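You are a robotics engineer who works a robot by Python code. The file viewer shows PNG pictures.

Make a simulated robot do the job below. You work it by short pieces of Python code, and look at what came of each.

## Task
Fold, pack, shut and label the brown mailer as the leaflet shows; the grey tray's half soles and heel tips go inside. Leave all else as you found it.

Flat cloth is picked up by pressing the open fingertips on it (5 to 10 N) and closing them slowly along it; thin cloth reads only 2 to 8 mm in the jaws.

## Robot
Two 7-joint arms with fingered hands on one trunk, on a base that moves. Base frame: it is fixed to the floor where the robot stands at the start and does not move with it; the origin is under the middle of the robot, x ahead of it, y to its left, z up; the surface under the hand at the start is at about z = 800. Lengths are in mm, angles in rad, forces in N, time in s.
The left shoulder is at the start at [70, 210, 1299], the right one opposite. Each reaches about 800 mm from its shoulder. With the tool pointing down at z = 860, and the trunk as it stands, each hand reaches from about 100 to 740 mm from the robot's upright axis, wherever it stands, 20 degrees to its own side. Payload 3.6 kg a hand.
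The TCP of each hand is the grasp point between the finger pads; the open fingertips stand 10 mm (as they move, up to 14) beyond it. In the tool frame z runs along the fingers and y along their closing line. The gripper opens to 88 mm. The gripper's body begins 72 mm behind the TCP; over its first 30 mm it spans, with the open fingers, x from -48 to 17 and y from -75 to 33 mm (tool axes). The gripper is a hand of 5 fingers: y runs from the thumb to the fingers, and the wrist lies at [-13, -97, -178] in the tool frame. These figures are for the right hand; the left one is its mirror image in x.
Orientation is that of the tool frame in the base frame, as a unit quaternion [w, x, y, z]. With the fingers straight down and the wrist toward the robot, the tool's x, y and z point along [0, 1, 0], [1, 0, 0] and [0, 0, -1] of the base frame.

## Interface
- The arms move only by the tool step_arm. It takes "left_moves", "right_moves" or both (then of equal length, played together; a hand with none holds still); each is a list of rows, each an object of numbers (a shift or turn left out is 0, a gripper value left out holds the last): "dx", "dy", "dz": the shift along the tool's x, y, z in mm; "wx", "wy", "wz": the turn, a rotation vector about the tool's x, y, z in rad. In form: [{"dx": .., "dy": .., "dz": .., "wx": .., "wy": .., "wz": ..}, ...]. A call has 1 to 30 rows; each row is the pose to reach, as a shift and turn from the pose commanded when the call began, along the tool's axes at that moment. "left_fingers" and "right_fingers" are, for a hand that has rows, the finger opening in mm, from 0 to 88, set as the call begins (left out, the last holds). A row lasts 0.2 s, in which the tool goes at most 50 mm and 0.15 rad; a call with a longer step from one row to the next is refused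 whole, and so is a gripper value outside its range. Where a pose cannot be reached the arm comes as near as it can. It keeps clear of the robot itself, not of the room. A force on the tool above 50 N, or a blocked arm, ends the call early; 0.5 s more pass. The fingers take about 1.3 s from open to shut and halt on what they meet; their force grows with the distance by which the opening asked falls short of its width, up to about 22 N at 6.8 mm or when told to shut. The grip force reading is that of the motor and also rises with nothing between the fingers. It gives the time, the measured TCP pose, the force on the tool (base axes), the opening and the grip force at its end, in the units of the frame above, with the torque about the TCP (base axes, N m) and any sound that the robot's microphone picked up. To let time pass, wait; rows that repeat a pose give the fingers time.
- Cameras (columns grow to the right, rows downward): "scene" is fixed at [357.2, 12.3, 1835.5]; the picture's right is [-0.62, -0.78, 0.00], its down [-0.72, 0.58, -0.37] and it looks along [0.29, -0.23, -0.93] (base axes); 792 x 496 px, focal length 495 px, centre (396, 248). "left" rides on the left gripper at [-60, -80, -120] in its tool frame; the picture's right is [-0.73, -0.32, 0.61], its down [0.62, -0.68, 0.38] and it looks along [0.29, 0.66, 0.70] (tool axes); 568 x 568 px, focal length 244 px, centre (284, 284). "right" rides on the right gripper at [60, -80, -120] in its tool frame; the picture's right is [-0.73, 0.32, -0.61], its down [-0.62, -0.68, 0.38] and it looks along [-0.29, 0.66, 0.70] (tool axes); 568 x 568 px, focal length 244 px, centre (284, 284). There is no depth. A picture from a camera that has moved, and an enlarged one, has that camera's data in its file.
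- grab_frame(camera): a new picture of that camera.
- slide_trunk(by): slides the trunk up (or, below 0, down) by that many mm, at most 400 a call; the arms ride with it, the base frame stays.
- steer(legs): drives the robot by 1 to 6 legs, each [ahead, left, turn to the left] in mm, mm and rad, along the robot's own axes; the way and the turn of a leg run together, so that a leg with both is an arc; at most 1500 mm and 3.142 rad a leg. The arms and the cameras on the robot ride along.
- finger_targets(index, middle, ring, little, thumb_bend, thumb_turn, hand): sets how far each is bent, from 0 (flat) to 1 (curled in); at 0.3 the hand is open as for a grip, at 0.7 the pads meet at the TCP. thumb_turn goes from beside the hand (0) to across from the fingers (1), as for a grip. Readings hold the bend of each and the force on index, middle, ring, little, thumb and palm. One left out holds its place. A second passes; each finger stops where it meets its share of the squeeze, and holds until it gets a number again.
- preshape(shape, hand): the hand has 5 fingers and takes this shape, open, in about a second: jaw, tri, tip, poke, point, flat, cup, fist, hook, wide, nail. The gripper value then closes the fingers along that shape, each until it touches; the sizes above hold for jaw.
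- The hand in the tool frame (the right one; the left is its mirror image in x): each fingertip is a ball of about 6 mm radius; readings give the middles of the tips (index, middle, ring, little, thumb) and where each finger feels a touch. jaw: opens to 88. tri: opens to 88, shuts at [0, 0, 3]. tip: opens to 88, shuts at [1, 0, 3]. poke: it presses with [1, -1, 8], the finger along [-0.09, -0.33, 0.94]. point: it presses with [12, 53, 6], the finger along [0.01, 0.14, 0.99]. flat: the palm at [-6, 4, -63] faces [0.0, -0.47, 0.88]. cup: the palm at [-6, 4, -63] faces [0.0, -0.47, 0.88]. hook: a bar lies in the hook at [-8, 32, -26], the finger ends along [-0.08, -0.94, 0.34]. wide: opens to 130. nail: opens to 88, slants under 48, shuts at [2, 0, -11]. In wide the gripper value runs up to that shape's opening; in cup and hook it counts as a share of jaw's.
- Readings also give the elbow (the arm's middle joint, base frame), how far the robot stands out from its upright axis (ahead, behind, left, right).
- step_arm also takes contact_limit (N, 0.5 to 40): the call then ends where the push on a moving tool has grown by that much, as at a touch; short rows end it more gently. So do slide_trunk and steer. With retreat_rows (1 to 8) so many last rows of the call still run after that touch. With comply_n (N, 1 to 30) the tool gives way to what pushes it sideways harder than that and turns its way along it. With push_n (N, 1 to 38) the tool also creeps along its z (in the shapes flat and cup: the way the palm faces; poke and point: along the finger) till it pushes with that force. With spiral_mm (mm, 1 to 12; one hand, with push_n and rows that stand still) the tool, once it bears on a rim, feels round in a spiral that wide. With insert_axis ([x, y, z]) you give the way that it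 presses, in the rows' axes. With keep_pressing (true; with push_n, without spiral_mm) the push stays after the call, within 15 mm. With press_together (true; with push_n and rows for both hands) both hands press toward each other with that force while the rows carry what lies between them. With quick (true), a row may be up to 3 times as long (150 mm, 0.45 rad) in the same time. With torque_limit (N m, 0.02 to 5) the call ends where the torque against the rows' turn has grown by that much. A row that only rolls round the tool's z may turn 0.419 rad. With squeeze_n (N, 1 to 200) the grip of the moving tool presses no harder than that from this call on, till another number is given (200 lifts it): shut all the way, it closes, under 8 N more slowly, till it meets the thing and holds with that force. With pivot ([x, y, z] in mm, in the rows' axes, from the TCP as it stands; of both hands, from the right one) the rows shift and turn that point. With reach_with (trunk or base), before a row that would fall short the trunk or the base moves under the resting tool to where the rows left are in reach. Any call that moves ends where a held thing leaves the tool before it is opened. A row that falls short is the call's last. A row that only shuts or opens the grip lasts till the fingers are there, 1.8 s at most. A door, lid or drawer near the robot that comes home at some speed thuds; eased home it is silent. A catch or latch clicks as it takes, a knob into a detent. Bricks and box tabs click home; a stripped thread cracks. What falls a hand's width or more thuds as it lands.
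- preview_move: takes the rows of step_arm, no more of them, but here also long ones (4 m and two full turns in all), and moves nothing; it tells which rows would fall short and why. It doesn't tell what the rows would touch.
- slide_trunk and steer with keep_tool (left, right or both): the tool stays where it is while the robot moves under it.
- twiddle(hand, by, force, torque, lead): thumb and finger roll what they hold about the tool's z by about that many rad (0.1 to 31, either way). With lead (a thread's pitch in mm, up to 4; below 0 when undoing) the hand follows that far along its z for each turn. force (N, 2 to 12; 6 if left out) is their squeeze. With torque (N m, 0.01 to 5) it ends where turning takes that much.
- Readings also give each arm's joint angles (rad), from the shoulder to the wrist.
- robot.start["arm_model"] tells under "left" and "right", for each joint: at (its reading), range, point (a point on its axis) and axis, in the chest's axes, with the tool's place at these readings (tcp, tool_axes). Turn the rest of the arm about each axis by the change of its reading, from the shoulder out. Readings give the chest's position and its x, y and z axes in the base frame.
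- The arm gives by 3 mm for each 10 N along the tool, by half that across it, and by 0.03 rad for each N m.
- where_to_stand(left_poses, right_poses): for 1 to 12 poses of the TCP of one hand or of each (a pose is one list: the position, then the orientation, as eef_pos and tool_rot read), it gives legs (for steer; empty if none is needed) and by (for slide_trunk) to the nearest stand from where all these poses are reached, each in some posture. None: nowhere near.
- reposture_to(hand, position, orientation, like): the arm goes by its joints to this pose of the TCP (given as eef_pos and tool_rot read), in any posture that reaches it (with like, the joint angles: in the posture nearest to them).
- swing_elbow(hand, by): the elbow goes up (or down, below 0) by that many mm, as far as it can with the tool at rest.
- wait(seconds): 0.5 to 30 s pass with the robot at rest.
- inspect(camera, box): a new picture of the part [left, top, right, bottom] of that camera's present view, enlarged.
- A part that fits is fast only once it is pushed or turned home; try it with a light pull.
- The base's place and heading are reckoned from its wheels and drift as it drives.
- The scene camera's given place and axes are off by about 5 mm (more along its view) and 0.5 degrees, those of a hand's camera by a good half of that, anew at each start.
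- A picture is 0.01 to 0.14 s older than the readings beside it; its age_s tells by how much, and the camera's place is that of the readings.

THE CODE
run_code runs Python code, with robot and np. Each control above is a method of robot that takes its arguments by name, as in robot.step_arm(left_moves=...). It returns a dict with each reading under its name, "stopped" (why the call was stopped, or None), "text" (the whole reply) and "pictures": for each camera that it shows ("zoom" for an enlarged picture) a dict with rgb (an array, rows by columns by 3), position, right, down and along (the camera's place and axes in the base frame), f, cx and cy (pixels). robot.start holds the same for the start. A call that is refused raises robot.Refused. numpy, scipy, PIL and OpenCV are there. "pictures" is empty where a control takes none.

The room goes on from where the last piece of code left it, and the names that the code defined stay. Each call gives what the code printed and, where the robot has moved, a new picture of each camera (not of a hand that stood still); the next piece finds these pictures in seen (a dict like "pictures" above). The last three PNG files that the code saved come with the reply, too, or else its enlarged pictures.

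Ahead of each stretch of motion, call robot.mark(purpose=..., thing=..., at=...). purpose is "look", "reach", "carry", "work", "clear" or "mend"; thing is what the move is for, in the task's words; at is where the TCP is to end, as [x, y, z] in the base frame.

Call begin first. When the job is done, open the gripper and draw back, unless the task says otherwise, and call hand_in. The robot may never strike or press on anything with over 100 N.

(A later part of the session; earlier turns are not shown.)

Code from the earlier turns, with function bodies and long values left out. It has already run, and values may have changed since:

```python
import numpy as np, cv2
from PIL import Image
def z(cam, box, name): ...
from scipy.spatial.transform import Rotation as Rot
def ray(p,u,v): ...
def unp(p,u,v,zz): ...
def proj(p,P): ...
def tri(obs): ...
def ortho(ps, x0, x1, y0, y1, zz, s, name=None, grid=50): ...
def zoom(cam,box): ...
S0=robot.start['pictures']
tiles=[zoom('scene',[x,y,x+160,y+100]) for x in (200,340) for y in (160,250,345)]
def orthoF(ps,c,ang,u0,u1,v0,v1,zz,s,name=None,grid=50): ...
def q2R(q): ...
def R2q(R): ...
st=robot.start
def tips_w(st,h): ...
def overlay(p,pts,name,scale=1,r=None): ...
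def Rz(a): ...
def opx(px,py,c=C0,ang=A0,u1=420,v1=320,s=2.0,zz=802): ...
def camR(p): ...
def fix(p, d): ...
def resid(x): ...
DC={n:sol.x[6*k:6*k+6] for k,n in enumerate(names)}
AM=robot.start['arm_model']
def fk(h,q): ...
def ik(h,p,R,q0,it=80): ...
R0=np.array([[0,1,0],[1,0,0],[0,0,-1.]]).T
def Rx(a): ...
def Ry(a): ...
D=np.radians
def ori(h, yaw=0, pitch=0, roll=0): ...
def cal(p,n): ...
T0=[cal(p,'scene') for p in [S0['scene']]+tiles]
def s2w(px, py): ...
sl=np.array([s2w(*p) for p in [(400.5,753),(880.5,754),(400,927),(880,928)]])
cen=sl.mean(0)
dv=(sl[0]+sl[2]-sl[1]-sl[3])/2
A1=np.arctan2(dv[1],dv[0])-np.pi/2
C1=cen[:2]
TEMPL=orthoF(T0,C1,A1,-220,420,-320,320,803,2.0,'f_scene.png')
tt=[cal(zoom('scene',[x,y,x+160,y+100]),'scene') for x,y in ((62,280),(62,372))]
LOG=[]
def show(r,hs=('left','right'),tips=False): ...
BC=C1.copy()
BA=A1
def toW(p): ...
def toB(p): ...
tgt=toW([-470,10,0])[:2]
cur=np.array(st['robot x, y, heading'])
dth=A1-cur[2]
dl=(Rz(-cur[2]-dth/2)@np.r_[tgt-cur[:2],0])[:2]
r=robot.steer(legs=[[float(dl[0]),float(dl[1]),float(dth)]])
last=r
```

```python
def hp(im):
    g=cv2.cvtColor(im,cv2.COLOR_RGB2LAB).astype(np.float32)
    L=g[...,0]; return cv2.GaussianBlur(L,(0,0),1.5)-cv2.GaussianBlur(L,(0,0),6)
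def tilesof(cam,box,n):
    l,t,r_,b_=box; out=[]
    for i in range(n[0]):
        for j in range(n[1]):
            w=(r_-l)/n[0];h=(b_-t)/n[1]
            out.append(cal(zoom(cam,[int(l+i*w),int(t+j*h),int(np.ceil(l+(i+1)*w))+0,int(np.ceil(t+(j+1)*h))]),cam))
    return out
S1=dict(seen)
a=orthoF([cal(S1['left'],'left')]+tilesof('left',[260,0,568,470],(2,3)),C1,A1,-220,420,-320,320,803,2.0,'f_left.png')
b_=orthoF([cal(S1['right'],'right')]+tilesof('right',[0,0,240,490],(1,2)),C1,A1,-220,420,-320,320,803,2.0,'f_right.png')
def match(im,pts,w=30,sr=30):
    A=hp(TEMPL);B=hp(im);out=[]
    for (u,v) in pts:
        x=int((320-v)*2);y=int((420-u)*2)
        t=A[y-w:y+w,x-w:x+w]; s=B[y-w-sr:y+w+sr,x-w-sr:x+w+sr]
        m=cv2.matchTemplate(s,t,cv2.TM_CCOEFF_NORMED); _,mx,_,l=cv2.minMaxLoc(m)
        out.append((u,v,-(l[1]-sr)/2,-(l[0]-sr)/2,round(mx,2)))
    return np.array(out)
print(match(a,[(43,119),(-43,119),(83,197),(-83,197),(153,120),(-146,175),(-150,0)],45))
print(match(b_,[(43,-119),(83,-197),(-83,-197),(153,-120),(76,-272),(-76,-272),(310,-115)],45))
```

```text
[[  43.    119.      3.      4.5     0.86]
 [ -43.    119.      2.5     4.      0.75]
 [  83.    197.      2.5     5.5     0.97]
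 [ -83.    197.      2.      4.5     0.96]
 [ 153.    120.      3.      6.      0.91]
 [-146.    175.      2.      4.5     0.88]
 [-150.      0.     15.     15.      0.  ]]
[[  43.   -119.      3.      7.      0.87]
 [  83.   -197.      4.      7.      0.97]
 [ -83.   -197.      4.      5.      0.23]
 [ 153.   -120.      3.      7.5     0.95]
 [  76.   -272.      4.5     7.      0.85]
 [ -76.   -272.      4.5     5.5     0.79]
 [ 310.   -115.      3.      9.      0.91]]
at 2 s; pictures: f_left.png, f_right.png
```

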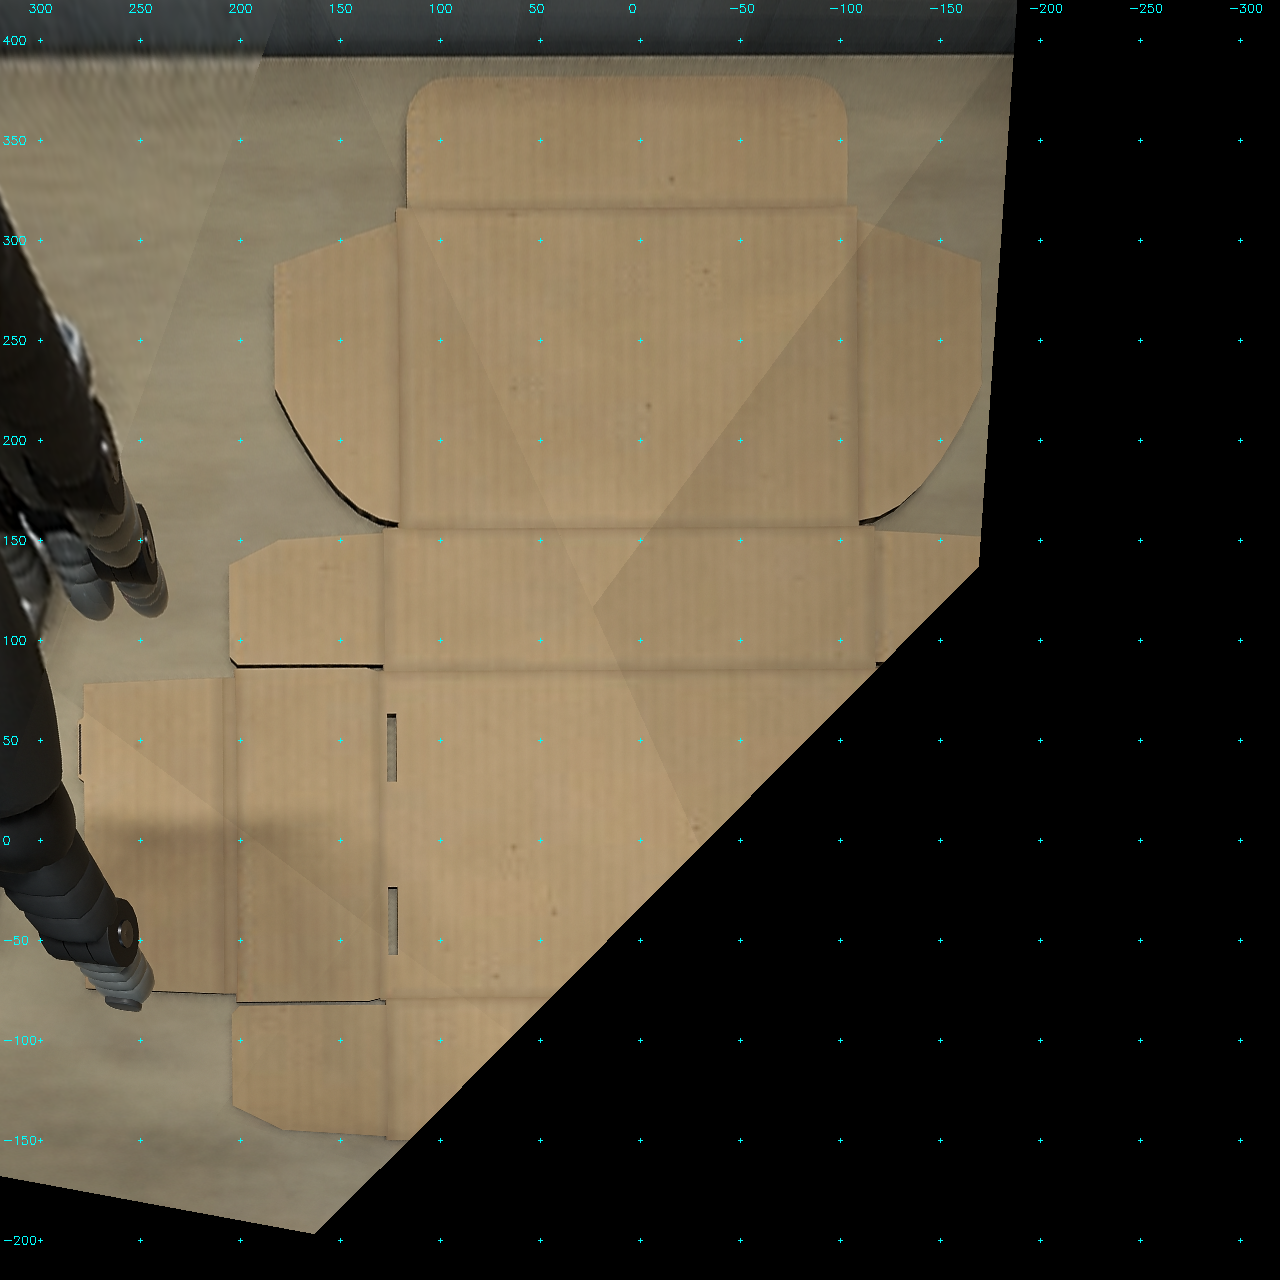

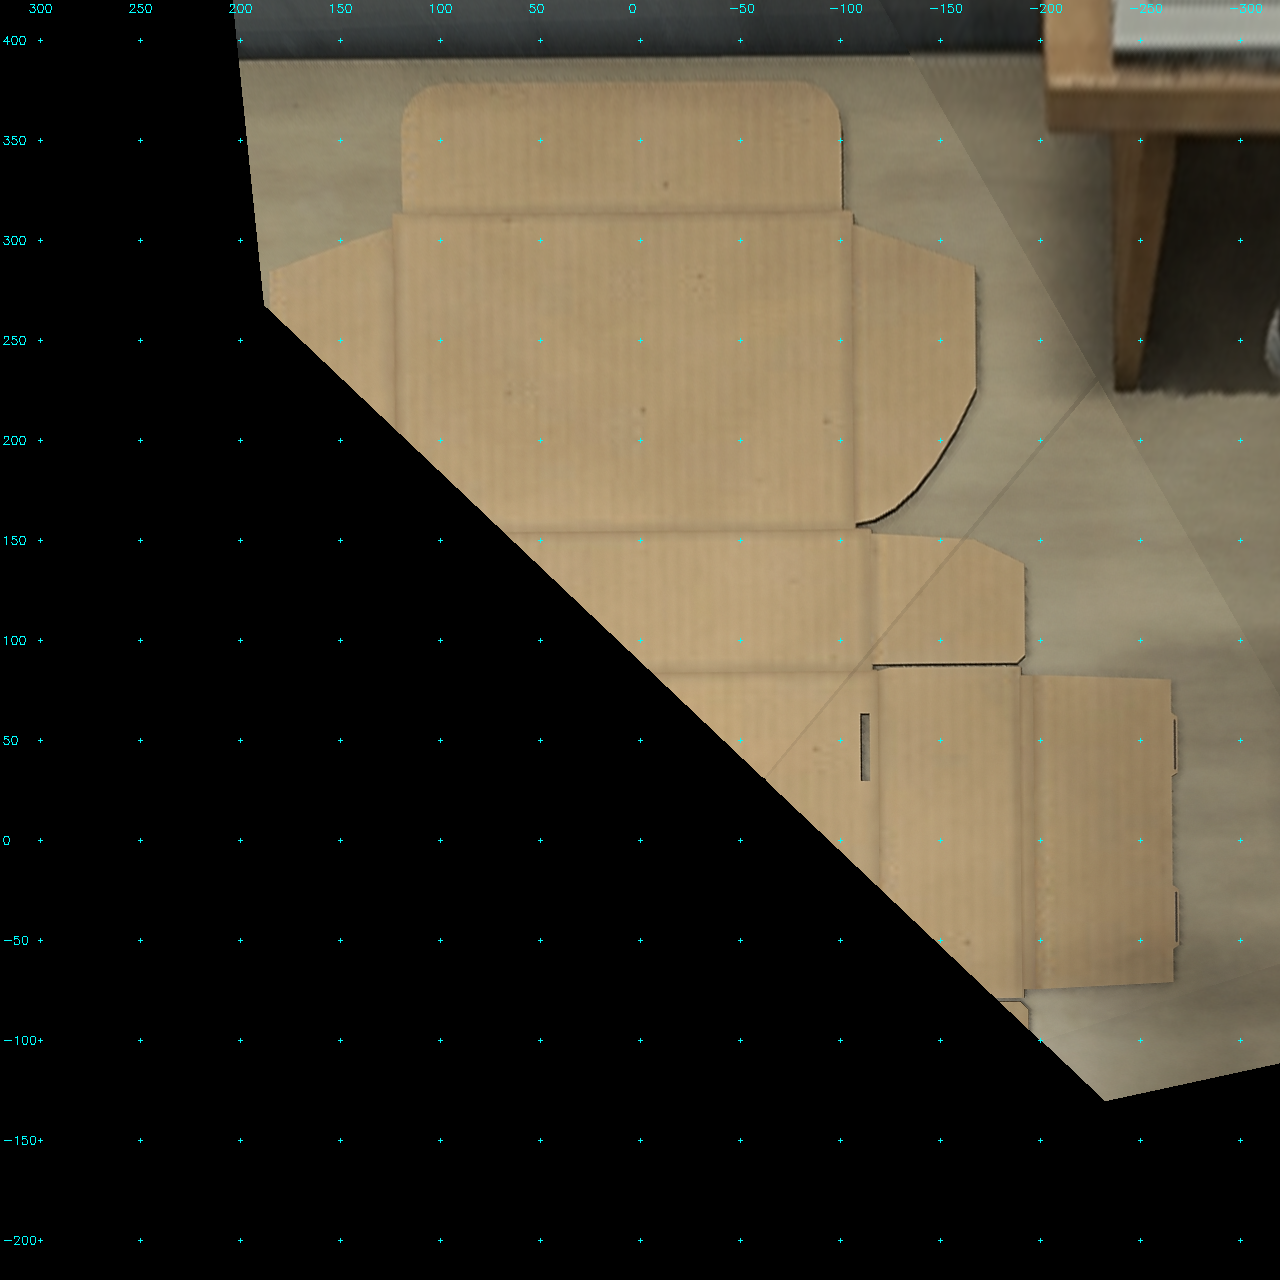

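```python
dA=0.0055; C2=C1+(Rz(A1)@[3.1,5.3,0])[:2]; A2=A1+dA
DRIFT=[Rz(dA), np.r_[C2,0]-Rz(dA)@np.r_[C1,0]]
def cal(p,n):
    q=fix(p,DC[n])
    if n=='scene':
        q['position']=DRIFT[0]@q['position']+DRIFT[1]
        for k in('right','down','along'): q[k]=DRIFT[0]@q[k]
    return q
TC,TA=C2.copy(),A2; BC,BA=C2.copy(),A2
CMD={}
def sync(r,h,comp=True):
    p=np.array(r[h+'_eef_pos'],float);R=q2R(r[h+'_tool_rot'])
    CMD[h]=(p,R)
for h in('left','right'): sync(last,h)
def cmdB(h): return toB(CMD[h][0]),Rz(-BA)@CMD[h][1]
def rows_for(h,poses):
    p0,Rc=CMD[h]; out=[]
    for p,R in poses:
        d=Rc.T@(toW(p)-p0); w=Rot.from_matrix(Rc.T@Rz(BA)@R).as_rotvec()
        out.append(dict(dx=float(d[0]),dy=float(d[1]),dz=float(d[2]),wx=float(w[0]),wy=float(w[1]),wz=float(w[2])))
    return out
from scipy.interpolate import PchipInterpolator
def path(way,step=35,astep=0.12,n=None,tip=np.zeros(3),ease=True):
    # way: list of (point of 'tip', R) in the box frame, first is the start; returns TCP poses, start left out
    P=np.array([w[0] for w in way],float); Rs=[w[1] for w in way]
    seg=[max(np.linalg.norm((P[i+1]-Rs[i+1]@tip)-(P[i]-Rs[i]@tip))/step,np.linalg.norm(P[i+1]-P[i])/step,np.linalg.norm(Rot.from_matrix(Rs[i].T@Rs[i+1]).as_rotvec())/astep,1e-3) for i in range(len(way)-1)]
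    s=np.r_[0,np.cumsum(seg)]
    if n is None: n=int(np.ceil(s[-1]*(1.15 if ease else 1)))+(1 if ease else 0)
    t=np.arange(1,n+1)/n
    if ease: t=0.7*t+0.3*(3*t**2-2*t**3)
    t=t*s[-1]
    f=PchipInterpolator(s,P) if len(way)>2 else (lambda x:P[0]+np.outer(x/s[-1],P[1]-P[0]))
    PP=f(t); out=[]
    for k,x in enumerate(t):
        i=min(np.searchsorted(s,x,side='right')-1,len(way)-2); a=(x-s[i])/(s[i+1]-s[i])
        R=Rs[i]@Rot.from_rotvec(a*Rot.from_matrix(Rs[i].T@Rs[i+1]).as_rotvec()).as_matrix()
        out.append((PP[k]-R@tip,R))
    return out
def here(h,tip=np.zeros(3)):
    p,R=cmdB(h); return (p+R@tip,R)
def go(left=None,right=None,lf=None,rf=None,quiet=False,tips=False,**kw):
    global last
    P={'left':left,'right':right}
    if left and right:
        n=max(len(left),len(right)); P={h:list(v)+[v[-1]]*(n-len(v)) for h,v in P.items()}
    n=max(len(v) for v in P.values() if v)
    for i0 in range(0,n,30):
        a={}
        for h,v in P.items():
            if v: a[h+'_moves']=rows_for(h,v[i0:i0+30])
        if lf is not None and i0==0: a['left_fingers']=lf
        if rf is not None and i0==0: a['right_fingers']=rf
        r=robot.step_arm(**a,**kw); last=r; LOG.append(r['text'])
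        for h,v in P.items():
            if not v: continue
            p,R=v[min(i0+29,len(v)-1)]; pw=toW(p); Rw=Rz(BA)@R
            e=np.linalg.norm(pw-np.array(r[h+'_eef_pos'])); ea=np.linalg.norm(Rot.from_matrix(Rw.T@q2R(r[h+'_tool_rot'])).as_rotvec())
            if r['stopped'] or kw.get('push_n') or kw.get('comply_n') or e>8 or ea>0.08:
                sync(r,h)
                if not(kw.get('push_n') or r['stopped']): print('  !!',h,'off by',round(e,1),round(ea,3))
            else: CMD[h]=(pw,Rw)
        if r['stopped']: break
    if not quiet: show(r,tips=tips)
    return r
def preview(left=None,right=None):
    a={}
    for h,v in (('left',left),('right',right)):
        if v:
            idx=np.unique(np.linspace(0,len(v)-1,min(30,len(v))).round().astype(int)); a[h+'_moves']=rows_for(h,[v[i] for i in idx])
    r=robot.preview_move(**a); print(r['text'] if isinstance(r,dict) else r)
def mark(purpose,thing,pB): robot.mark(purpose=purpose,thing=thing,at=[float(round(x)) for x in toW(pB)])
def sim(h,poses,q0=None,every=3,dz=0):
    q=np.array(last[h+'_joint angles']) if q0 is None else q0
    Rc=np.array(last['chest axes']).T; pc=np.array(last['chest position'])+[0,0,dz]
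    for k,(p,R) in enumerate(poses):
        q,e1,e2,pts=ik(h,Rc.T@(toW(p)-pc),Rc.T@Rz(BA)@R,q,40)
        if k%every==0 or k==len(poses)-1 or e1>2: print(k,q.round(2),round(e1,1),round(e2,2),'elb',toB(Rc@pts[3]+pc).round(),'wr',toB(Rc@pts[5]+pc).round())
    return q
print(toB(last['chest position']), np.array(last['chest axes']))
mark('reach','brown mailer, front wall',[-260,-120,850])
r=robot.finger_targets(index=0,middle=1,ring=1,little=1,thumb_bend=0.5,thumb_turn=0.2,hand='right'); last=r
print(r['text'])
zr=cal(zoom('scene',[430,180,542,290]),'scene'); overlay(zr,tips_w(r,'right'),'hr.png',1.5,6)
```

```text
[-467.371   10.985 1298.5  ] [[ 0.978 -0.208 -0.001]
 [ 0.208  0.978  0.001]
 [ 0.001 -0.001  1.   ]]
t: 4.3
left_eef_pos: [594.1, 160.1, 922.3]
left_tool_rot: [-0.001, 0.777, 0.629, 0.0]
left_ft_force: [-0.5, 0.5, -1.7]
left_mean force: [0.05, 0.28, 0.02]
left_ft_torque: [-0.01, -0.01, -0.04]
left_width: 87.7
left_finger_force: 0.0
left_shape: jaw
left_bend: [0.3, 0.3, 0.3, 0.3, 0.3, 0.97]
left_finger forces: [0.1, 0.0, 0.0, 0.0, 0.0, 0.0]
left_fingertips: [[-5.0, 48.4, 1.6], [8.4, 50.0, 3.3], [23.3, 50.5, -0.1], [36.4, 48.2, -15.6], [-0.5, -50.9, 1.6]]
left_joint angles: [-0.134, 0.236, -0.195, 2.215, 0.026, -1.408, 0.298]
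left_elbow: [261.3, 326.2, 999.6]
right_eef_pos: [568.5, -309.3, 970.0]
right_tool_rot: [-0.001, 0.778, 0.629, 0.001]
right_ft_force: [0.0, 0.2, 0.4]
right_mean force: [0.07, 0.06, 0.16]
right_ft_torque: [0.04, 0.0, 0.01]
right_width: 94.3
right_finger_force: 0.1
right_shape: fingers
right_bend: [0.08, 0.88, 0.85, 0.83, 0.55, 0.62]
right_finger forces: [0.0, 0.0, 0.0, 0.0, 0.0, 0.1]
right_fingertips: [[8.9, 72.7, -12.7], [-7.7, -15.0, -27.7], [-19.6, -18.3, -26.4], [-27.9, -15.5, -27.3], [49.0, -28.4, -8.5]]
right_joint angles: [0.129, 0.613, -0.129, 2.023, 0.456, -1.382, 0.361]
right_elbow: [198.8, -331.6, 1051.8]
trunk travel left (down, up): [-835.0, 105.0]
robot x, y, heading: [150.3, 72.4, -0.209]
stands out: [574.0, 267.0, 336.0, 457.0]
chest position: [149.4, 68.6, 1299.5]
chest axes: [[0.9782, -0.2076, -0.0016], [0.2076, 0.9782, 0.0005], [0.0014, -0.0008, 1.0]]
at 4 s; pictures: scene, right, hr.png
```

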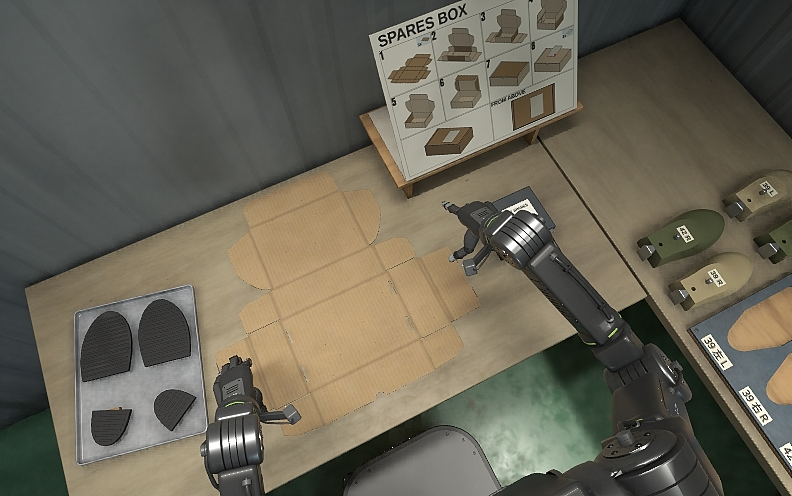

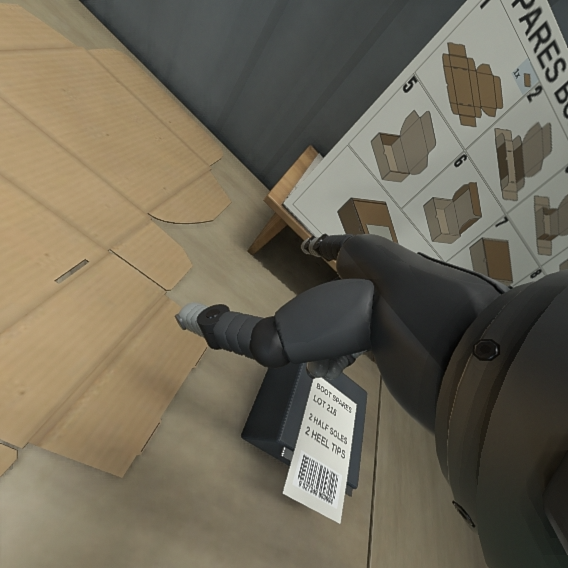

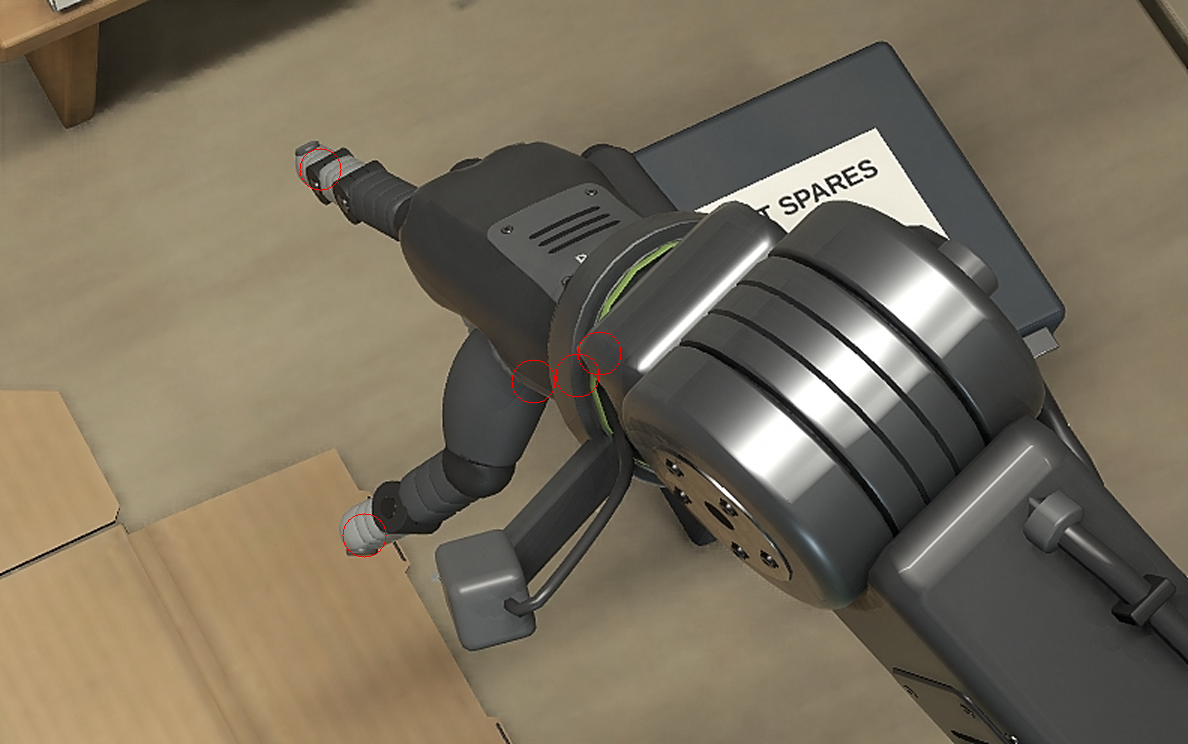

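```python
r=robot.grab_frame(camera='right'); print(r.keys()); print(r['text'])
print(r['pictures']['right']['position'], seen['right']['position'])
```

```text
dict_keys(['stopped', 'text', 'taken', 'pictures'])
taken
[ 503.4 -236.3 1089.8] [ 503.4 -236.3 1089.8]
at 4 s; pictures: none, as the robot has not moved
```

```python
IT=np.array([9,75,-15.])
RL=ori('left',45,0)
pl=path([here('left'),((0,90,880),ori('left',32,0)),((10,45,830),RL)])
RR=ori('right',55,-5)
pr=path([here('right',IT),((-110,-150,930),ori('right',30,-3)),((-250,-60,860),RR)],tip=IT)
n=max(len(pl),len(pr)); print(len(pl),len(pr))
pl=path([here('left'),((0,90,880),ori('left',32,0)),((10,45,830),RL)],n=n)
sim('left',pl); q=sim('right',pr)
preview(pl,pr)
pr2=path([((-250,-60,860),RR),((-256,-50,790),RR),((-231,-45,788),RR)],tip=IT)
sim('right',pr2,q); preview(right=pr+pr2)
```

```text
9 15
0 [-0.06  0.4  -0.32  2.19  0.1  -1.39  0.45] 0.0 0.0 elb [-391.  333. 1012.] wr [-143.  205. 1101.]
3 [ 0.36  0.78 -0.88  2.11  0.29 -1.22  0.86] 0.0 0.0 elb [-301.  423. 1087.] wr [-123.  191. 1095.]
6 [ 0.65  0.79 -1.22  1.99  0.38 -1.05  0.89] 0.0 0.0 elb [-250.  421. 1118.] wr [ -99.  173. 1080.]
9 [ 0.73  0.7  -1.32  1.84  0.47 -0.91  0.73] 0.0 0.0 elb [-226.  399. 1116.] wr [ -77.  154. 1060.]
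12 [ 0.72  0.59 -1.32  1.67  0.55 -0.8   0.5 ] 0.0 0.0 elb [-217.  370. 1100.] wr [ -59.  134. 1030.]
14 [ 0.69  0.51 -1.3   1.56  0.61 -0.74  0.34] 0.0 0.0 elb [-216.  350. 1088.] wr [ -50.  122. 1008.]
0 [ 0.22  0.98 -0.45  2.07  0.59 -1.18  0.68] 0.0 0.0 elb [-332. -445. 1127.] wr [ -89. -282. 1146.]
3 [ 0.29  1.26 -0.8   2.26  0.55 -0.96  0.88] 0.0 0.0 elb [-344. -484. 1197.] wr [-150. -274. 1134.]
6 [ 0.2   1.34 -0.94  2.41  0.37 -0.85  0.9 ] 0.0 0.0 elb [-361. -491. 1212.] wr [-212. -260. 1114.]
9 [ 0.08  1.31 -1.06  2.47  0.17 -0.81  0.81] 0.0 0.0 elb [-374. -488. 1198.] wr [-266. -240. 1087.]
12 [-0.    1.21 -1.17  2.44  0.04 -0.79  0.64] 0.0 0.0 elb [-385. -476. 1166.] wr [-304. -217. 1056.]
14 [-0.04  1.13 -1.22  2.39  0.01 -0.79  0.53] 0.0 0.0 elb [-393. -464. 1144.] wr [-322. -201. 1037.]
every row is in reach
left fingertips at the last pose, as now bent (base frame): [[645.0, -44.0, 828.0], [657.0, -38.0, 827.0], [669.0, -30.0, 830.0], [678.0, -21.0, 846.0], [595.0, 42.0, 829.0]]
right fingertips at the last pose, as now bent (base frame): [[343.0, -47.0, 856.0], [292.0, -118.0, 881.0], [296.0, -129.0, 879.0], [304.0, -134.0, 879.0], [242.0, -87.0, 862.0]]
0 [-0.07  1.08 -1.22  2.3  -0.03 -0.74  0.53] 0.0 0.0 elb [-398. -456. 1131.] wr [-326. -199. 1012.]
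3 [-0.08  0.97 -1.22  2.13 -0.05 -0.66  0.51] 0.0 0.0 elb [-402. -436. 1103.] wr [-324. -189.  966.]
4 [-0.02  0.95 -1.22  2.1   0.03 -0.67  0.46] 0.0 0.0 elb [-391. -431. 1098.] wr [-303. -186.  965.]
every row is in reach
right fingertips at the last pose, as now bent (base frame): [[365.0, -37.0, 784.0], [313.0, -108.0, 809.0], [318.0, -119.0, 807.0], [326.0, -123.0, 807.0], [264.0, -76.0, 790.0]]
at 4 s; pictures: scene
```

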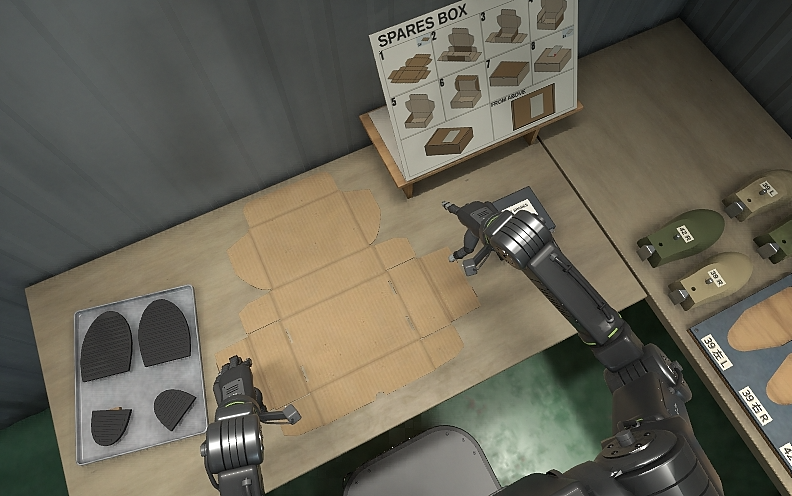

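```python
mark('reach','brown mailer',[10,45,830])
r=go(pl,pr,lf=30,tips=True)
print(r['right_bend'],r['right_fingertips'],r['left_fingertips'],r['chest position'])
```

```text
t=8.5 stopped=None
 left: pB=[ 10.5  44.8 828.3] fB=[-0.7  0.1 -0.1] w=29.6 ff=[0.0, 0.0, 0.1, 0.0, 0.1, 0.0] q=[ 0.25  0.22 -0.6   1.56  0.46 -1.02 -0.25]
   tipsB=[(20.9, 26.8, 825.2), (32.1, 37.1, 825.0), (41.4, 45.9, 828.4), (52.5, 54.2, 838.5), (-4.2, 59.9, 826.1)]
 right: pB=[-288.1 -127.5  851.6] fB=[-0.7 -0.1 -0.9] w=104.3 ff=[0.0, 0.0, 0.0, 0.0, 0.0, 0.0] q=[-0.57  0.92 -0.61  2.4   0.21 -0.83  0.04]
   tipsB=[(-248.2, -52.7, 866.4), (-282.4, -133.1, 901.0), (-273.4, -142.3, 905.4), (-265.5, -147.9, 907.8), (-357.9, -93.3, 891.9)]
  left joints allow a turn about the tool's z of: [1.745, -0.873]
  right joints allow a turn about the tool's z of: [1.222, -3.665]
[0.0, 1.0, 1.0, 1.0, 0.37, 0.22] [[10.1, 82.5, -22.1], [-7.9, -5.7, -49.1], [-20.5, -8.4, -53.3], [-30.2, -8.7, -55.6], [76.8, -15.5, -39.2]] [[-5.4, 20.1, 3.0], [9.8, 20.8, 3.2], [22.6, 21.2, -0.2], [36.3, 23.1, -10.4], [0.4, -21.0, 2.3]] [148.8, 68.7, 1299.5]
at 9 s; pictures: scene, right, left
```

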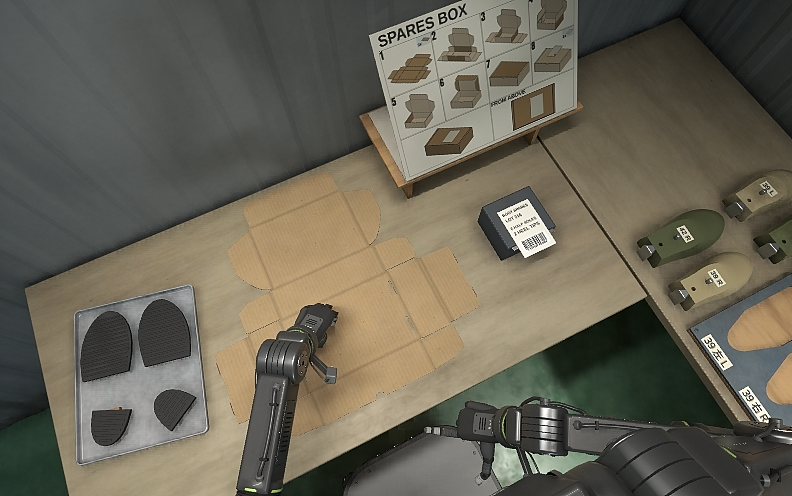

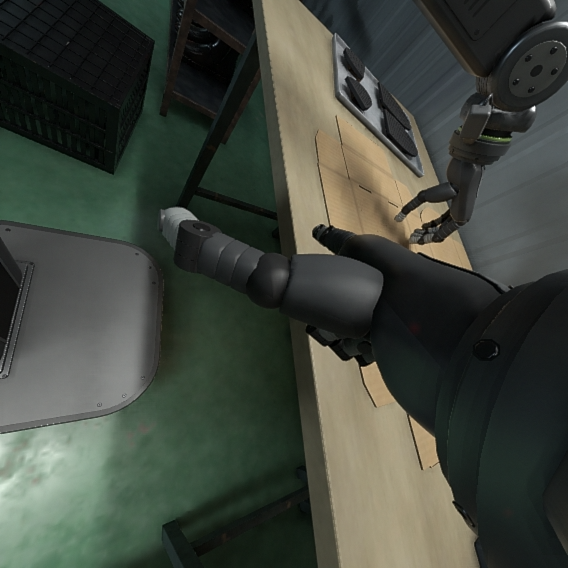

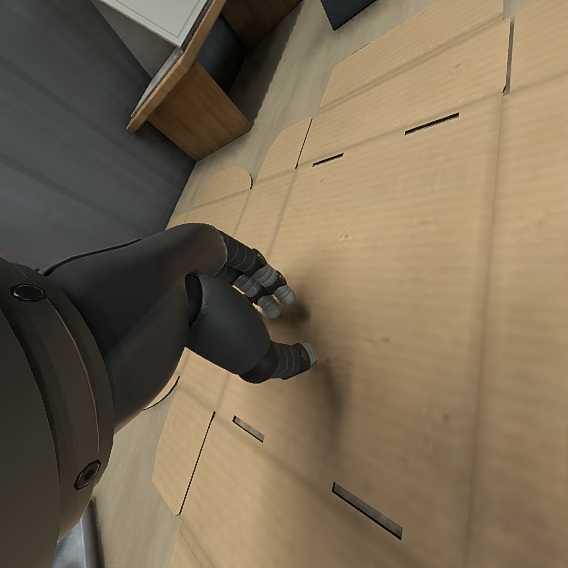

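```python
IT=np.array([10.1,82.5,-22.1])
LAB0=cal(zoom('scene',[465,175,575,270]),'scene')
side=cal(zoom('right',[380,90,520,260]),'right'); Image.fromarray(side['rgb']).save('side.png')
mark('reach','brown mailer',[10,45,812])
r=go(path([here('left'),((10,45,805),RL)],n=6,ease=False),contact_limit=3,tips=True)
```

```text
t=10.2 stopped=stopped in row 6 (left hand): the force on the tool changed by as much as was asked; the commanded pose now lies on the row's line, as far along as the tool got
 left: pB=[ 10.2  45.1 813.4] fB=[-0.2  0.6  0.5] w=30.2 ff=[0.4, 0.0, 0.0, 0.0, 0.0, 0.0] q=[ 0.25  0.21 -0.6   1.51  0.46 -0.98 -0.26]
   tipsB=[(20.6, 27.1, 810.3), (31.8, 37.3, 810.1), (41.2, 46.1, 813.5), (52.2, 54.5, 823.6), (-5.5, 60.3, 811.5)]
 right: pB=[-287.9 -127.4  851.5] fB=[ 0.8 -0.7  0.1] w=104.3 ff=[0.0, 0.0, 0.0, 0.1, 0.0, 0.0] q=[-0.57  0.92 -0.61  2.4   0.21 -0.83  0.04]
   tipsB=[(-247.8, -52.8, 866.3), (-282.2, -133.1, 900.9), (-273.3, -142.2, 905.3), (-265.4, -147.9, 907.7), (-357.7, -93.1, 891.8)]
  left_touch: [[-7.8, 21.5, 10.3], None, None, None, None]
  left joints allow a turn about the tool's z of: [1.571, -0.873]
  stopped in row 6 (left hand): the force on the tool changed by as much as was asked; the commanded pose now lies on the row's line, as far along as the tool got
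at 10 s; pictures: scene, left, side.png
```

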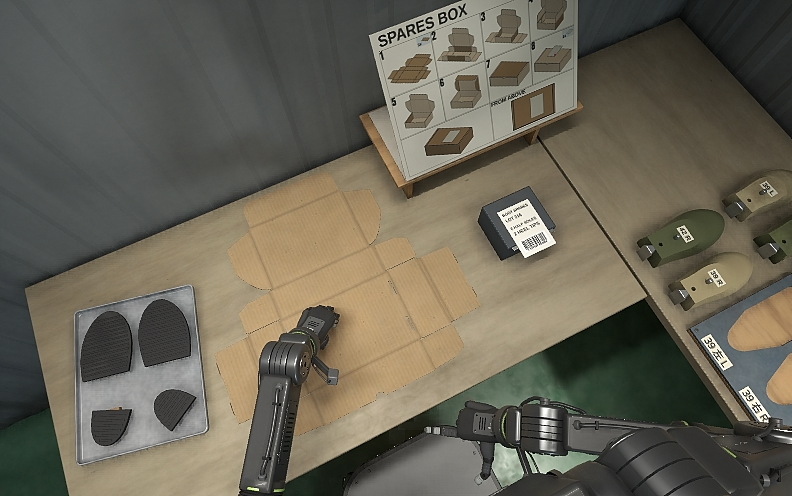

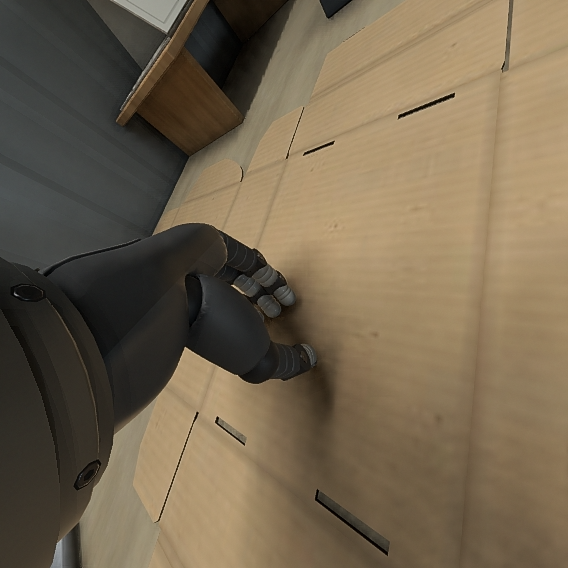

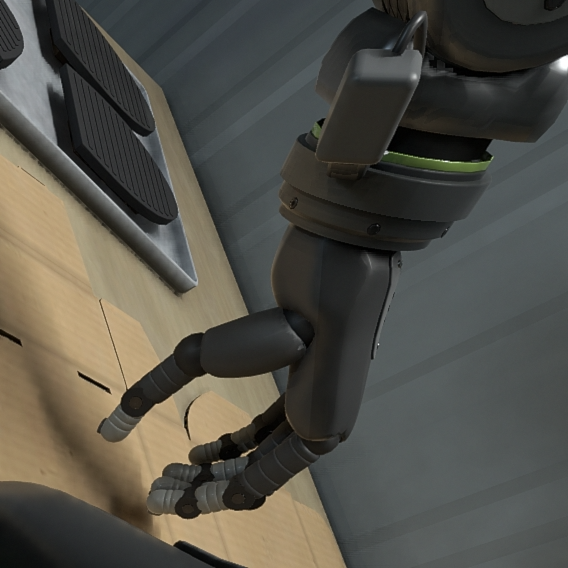

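```python
p,R=here('left')
mark('carry','brown mailer',[-80,45,812])
pl=[(p,R)]*3+path([(p,R),(p+[-90,0,0],R)],step=12)+[(p+[-90,0,0],R)]
r=go(pl,push_n=8,keep_pressing=True,tips=True)
print(r['text'][-900:])
```

```text
t=13.6 stopped=None
 left: pB=[-79.5  43.9 812.2] fB=[ 4.8  0.4 10.4] w=29.3 ff=[7.5, 0.0, 0.0, 0.0, 3.2, 0.1] q=[-0.    0.29 -0.62  1.81  0.32 -0.99 -0.16]
   tipsB=[(-69.1, 25.8, 809.2), (-57.8, 36.1, 809.1), (-48.5, 44.9, 812.6), (-37.6, 53.2, 822.8), (-92.3, 58.1, 810.4)]
 right: pB=[-288.5 -127.4  851.7] fB=[-0.1  0.2  0.1] w=104.3 ff=[0.1, 0.1, 0.0, 0.0, 0.1, 0.0] q=[-0.57  0.92 -0.61  2.4   0.21 -0.83  0.04]
   tipsB=[(-248.5, -52.7, 866.4), (-282.9, -132.9, 901.1), (-274.0, -142.0, 905.6), (-266.1, -147.7, 908.0), (-358.4, -93.0, 891.8)]
  left_still pressing with: 8
  left_touch: [[-8.4, 23.2, 9.8], None, None, None, [-1.9, -21.2, 10.2]]
  left joints allow a turn about the tool's z of: [3.491, -0.698]
ow: [296.7, 326.8, 1000.6]
right_eef_pos: [294.2, -104.5, 851.7]
right_tool_rot: [-0.016, 0.401, 0.915, -0.041]
right_ft_force: [-0.1, 0.2, 0.1]
right_ft_torque: [0.01, 0.0, -0.03]
right_width: 104.3
right_finger_force: 0.1
right_shape: fingers
right_bend: [0.0, 1.0, 1.0, 1.0, 0.37, 0.22]
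right_finger forces: [0.1, 0.1, 0.0, 0.0, 0.1, 0.0]
right_fingertips: [[10.1, 82.5, -22.1], [-7.9, -5.7, -49.1], [-20.5, -8.4, -53.3], [-30.2, -8.7, -55.6], [76.8, -15.5, -39.2]]
right_joint angles: [-0.572, 0.916, -0.613, 2.398, 0.213, -0.829, 0.045]
right_elbow: [41.3, -356.4, 1119.6]
left joints allow a turn about the tool's z of: [3.491, -0.698]
trunk travel left (down, up): [-835.0, 105.0]
robot x, y, heading: [150.3, 72.4, -0.209]
stands out: [448.0, 267.0, 349.0, 518.0]
chest position: [148.5, 68.6, 1299.0]
chest axes: [[0.9782, -0.2076, -0.0005], [0.2076, 0.9782, 0.0006], [0.0003, -0.0007, 1.0]]
at 14 s; pictures: scene, left
```

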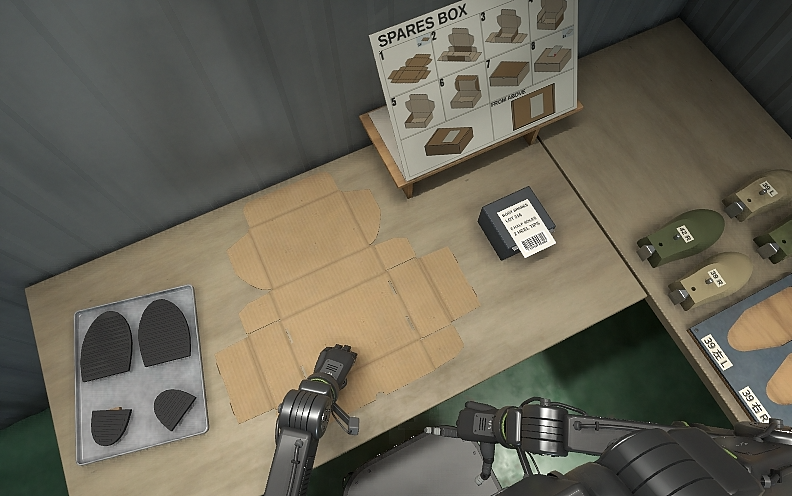

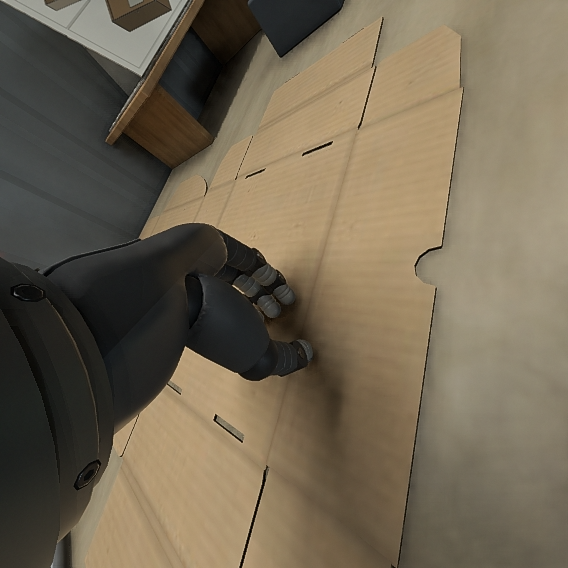

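```python
PAD=np.array([9.8,20.8,3.2])
RLt=ori('left',45,-8)@Ry(D(-15))
p,R=here('left',PAD)
mark('mend','brown mailer',[10,45,815])
pl=path([(p,R),(p+[12,0,16],R),((15,38,826),RLt),((32,37,812),RLt)],tip=PAD,step=25)
r=go(pl,tips=True,quiet=True)
p,R=here('left',PAD)
mark('carry','brown mailer',[-80,45,812])
pl=[here('left')]*4+path([(p,R),(p+[-45,0,0],R)],step=12,tip=PAD)
r=go(pl,push_n=7,keep_pressing=True,tips=True)
```

```text
t=17.9 stopped=None
 left: pB=[-33.4  45.3 819.6] fB=[-0.6 -0.2  0.7] w=30.2 ff=[0.0, 0.0, 0.1, 0.0, 0.0, 0.0] q=[ 0.29  0.28 -0.64  1.53  0.73 -1.14 -0.16]
   tipsB=[(-23.7, 27.1, 815.3), (-13.4, 36.3, 810.5), (-3.0, 46.2, 810.4), (9.6, 55.7, 816.9), (-50.0, 60.0, 819.5)]
 right: pB=[-287.9 -126.6  851.2] fB=[ 0.3 -0.4  0.4] w=104.3 ff=[0.0, 0.1, 0.1, 0.0, 0.1, 0.0] q=[-0.57  0.92 -0.61  2.4   0.21 -0.83  0.04]
   tipsB=[(-248.0, -51.9, 866.0), (-282.3, -132.3, 900.6), (-273.3, -141.4, 905.0), (-265.4, -147.0, 907.4), (-357.8, -92.5, 891.5)]
  left_still pressing with: 7
  left joints allow a turn about the tool's z of: [1.222, -0.873]
at 18 s; pictures: scene, left
```

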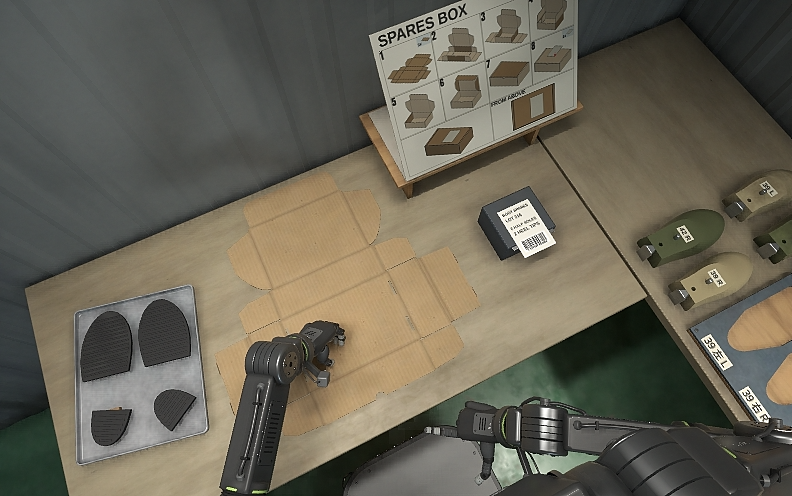

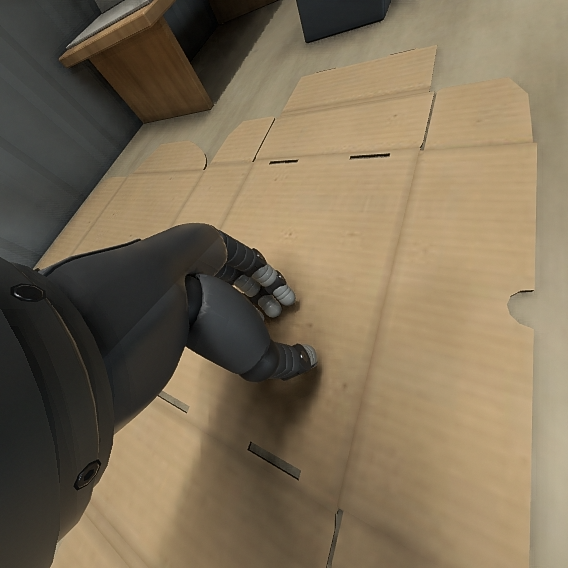

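```python
print(LOG[-2][:900]); print('-----'); print(LOG[-1][:1100])
def boxfit(pics,pts,zz=803,w=40,sr=40,c=None,a=None,name=None):
    c=BC if c is None else c; a=BA if a is None else a
    im=orthoF(pics,c,a,-220,420,-320,320,zz,2.0,name)
    m=match(im,pts,w,sr); print(m); return m
m=boxfit([cal(seen['scene'],'scene')]+tilesof('scene',[200,160,500,450],(2,3)),[(43,-119),(83,-197),(-83,-197),(153,-120),(76,-272),(-76,-272),(310,-115),(310,115),(76,272)])
```

```text
t: 15.4
left_eef_pos: [623.3, -0.4, 817.5]
left_tool_rot: [-0.029, 0.947, 0.285, -0.146]
left_ft_force: [-1.9, -0.8, 4.6]
left_ft_torque: [0.0, -0.08, -0.01]
left_width: 30.3
left_finger_force: 0.1
left_shape: jaw
left_bend: [0.57, 0.57, 0.59, 0.56, 0.57, 1.0]
left_finger forces: [0.0, 1.0, 2.8, 0.0, 0.1, 0.0]
left_fingertips: [[-5.4, 20.1, 3.0], [9.8, 20.8, 3.2], [22.1, 18.2, 0.1], [36.3, 23.1, -10.4], [-0.5, -21.9, 3.5]]
left_touch: [-, [13.1, 18.8, 9.7], [26.7, 18.1, 6.5], -, -]
left_joint angles: [0.415, 0.218, -0.634, 1.318, 0.787, -1.121, -0.25]
left_elbow: [410.0, 277.6, 1031.5]
right_eef_pos: [294.2, -104.9, 851.0]
right_tool_rot: [-0.016, 0.401, 0.915, -0.041]
right_ft_force: [0.2, -0.7, -0.1]
right_ft_torque: [0.01, 0.01, 0.03]
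right_width: 104.3
right_finger_force: 0.1
right_shape: fingers
right_bend: [0.0, 1.0, 1.0, 1.0, 0.37, 0.22]
right_finger forces: [0.0, 0.0, 0.0, 0.1, 0
-----
t: 17.9
left_eef_pos: [580.2, 10.0, 819.6]
left_tool_rot: [-0.031, 0.946, 0.287, -0.145]
left_ft_force: [-0.6, -0.1, 0.7]
left_still pressing with: 7
left_ft_torque: [-0.01, 0.01, -0.02]
left_width: 30.2
left_finger_force: 0.0
left_shape: jaw
left_bend: [0.57, 0.55, 0.56, 0.56, 0.57, 1.0]
left_finger forces: [0.0, 0.0, 0.1, 0.0, 0.0, 0.0]
left_fingertips: [[-5.4, 20.1, 3.0], [9.1, 21.6, 3.9], [22.9, 21.9, 0.2], [36.3, 23.1, -10.4], [-0.5, -21.9, 3.5]]
left_joint angles: [0.291, 0.283, -0.642, 1.527, 0.731, -1.145, -0.159]
left_elbow: [381.1, 305.2, 1018.6]
right_eef_pos: [294.9, -103.9, 851.2]
right_tool_rot: [-0.017, 0.4, 0.915, -0.04]
right_ft_force: [0.2, -0.5, 0.4]
right_ft_torque: [-0.03, 0.02, -0.03]
right_width: 104.3
right_finger_force: 0.1
right_shape: fingers
right_bend: [0.0, 1.0, 1.0, 1.0, 0.37, 0.22]
right_finger forces: [0.0, 0.1, 0.1, 0.0, 0.1, 0.0]
right_fingertips: [[10.1, 82.5, -22.1], [-7.9, -5.7, -49.1], [-20.5, -8.4, -53.3], [-30.2, -8.7, -55.6], [76.8, -15.5, -39.2]]
right_joint angles: [-0.572, 0.918, -0.613, 2.4, 0.213, -0.829, 0.045]
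right_elbow: [41.3, -356.
[[  43.   -119.      0.      0.      0.97]
 [  83.   -197.      0.      0.      0.99]
 [ -83.   -197.      0.      0.      0.99]
 [ 153.   -120.      0.      0.      0.99]
 [  76.   -272.      0.      0.      0.97]
 [ -76.   -272.      0.      0.      0.96]
 [ 310.   -115.      0.      0.      0.96]
 [ 310.    115.      0.      0.      0.98]
 [  76.    272.      0.      0.      0.95]]
at 18 s; pictures: 065_zoom.png, 066_zoom.png, 067_zoom.png
```

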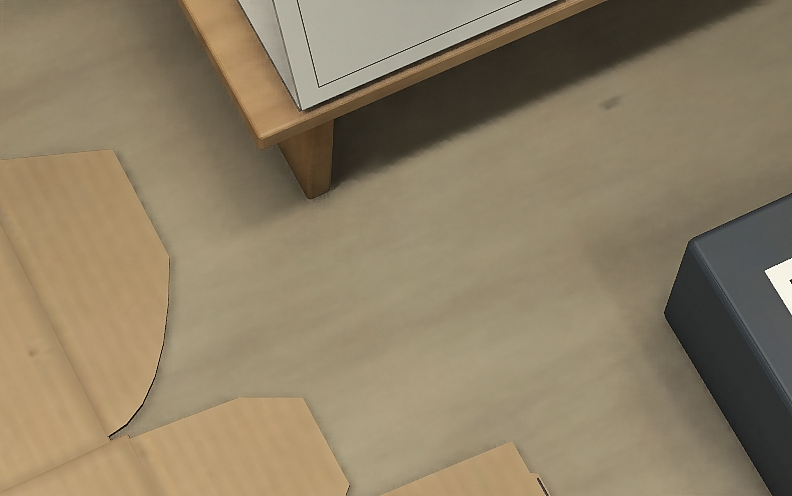

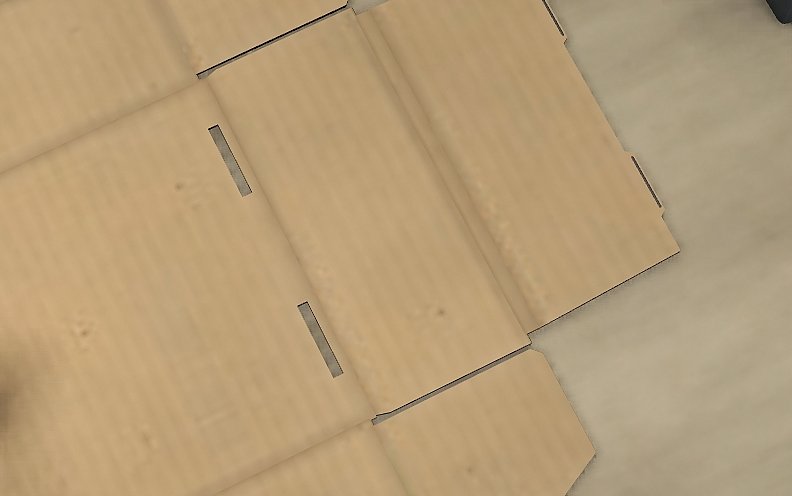

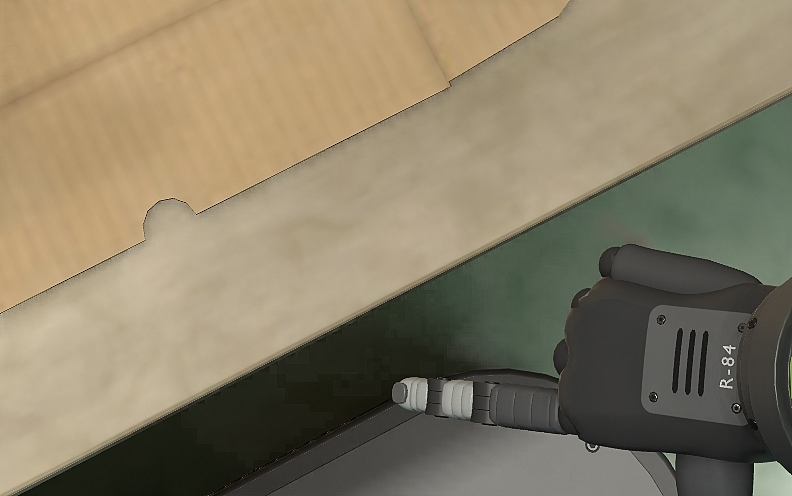

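```python
pr_=cal(robot.grab_frame(camera='right')['pictures']['right'],'right')
tl=tips_w(last,'left'); uv=proj(pr_,tl); print(uv)
c=uv[[0,4]].mean(0)
za=cal(zoom('right',[int(c[0]-30),int(c[1]-30),int(c[0]+30),int(c[1]+30)]),'right'); overlay(za,tl[[0,4]],'n1.png',1.6,6)
pl_=cal(seen['left'],'left'); uv=proj(pl_,tl); c=uv[4]
zb=cal(zoom('left',[int(c[0]-40),int(c[1]-30),int(c[0]+20),int(c[1]+30)]),'left'); overlay(zb,tl[[4]],'n2.png',1.6,6)
trr=tips_w(last,'right'); c=proj(pr_,trr[4])
zc=cal(zoom('right',[int(c[0]-35),int(c[1]-35),int(c[0]+45),int(c[1]+45)]),'right'); overlay(zc,trr[[4]],'n3.png',1.6,6)
```

```text
[[392.999 236.152]
 [392.393 234.025]
 [394.3   230.264]
 [400.5   225.221]
 [380.8   212.463]]
at 18 s; pictures: n1.png, n2.png, n3.png
```

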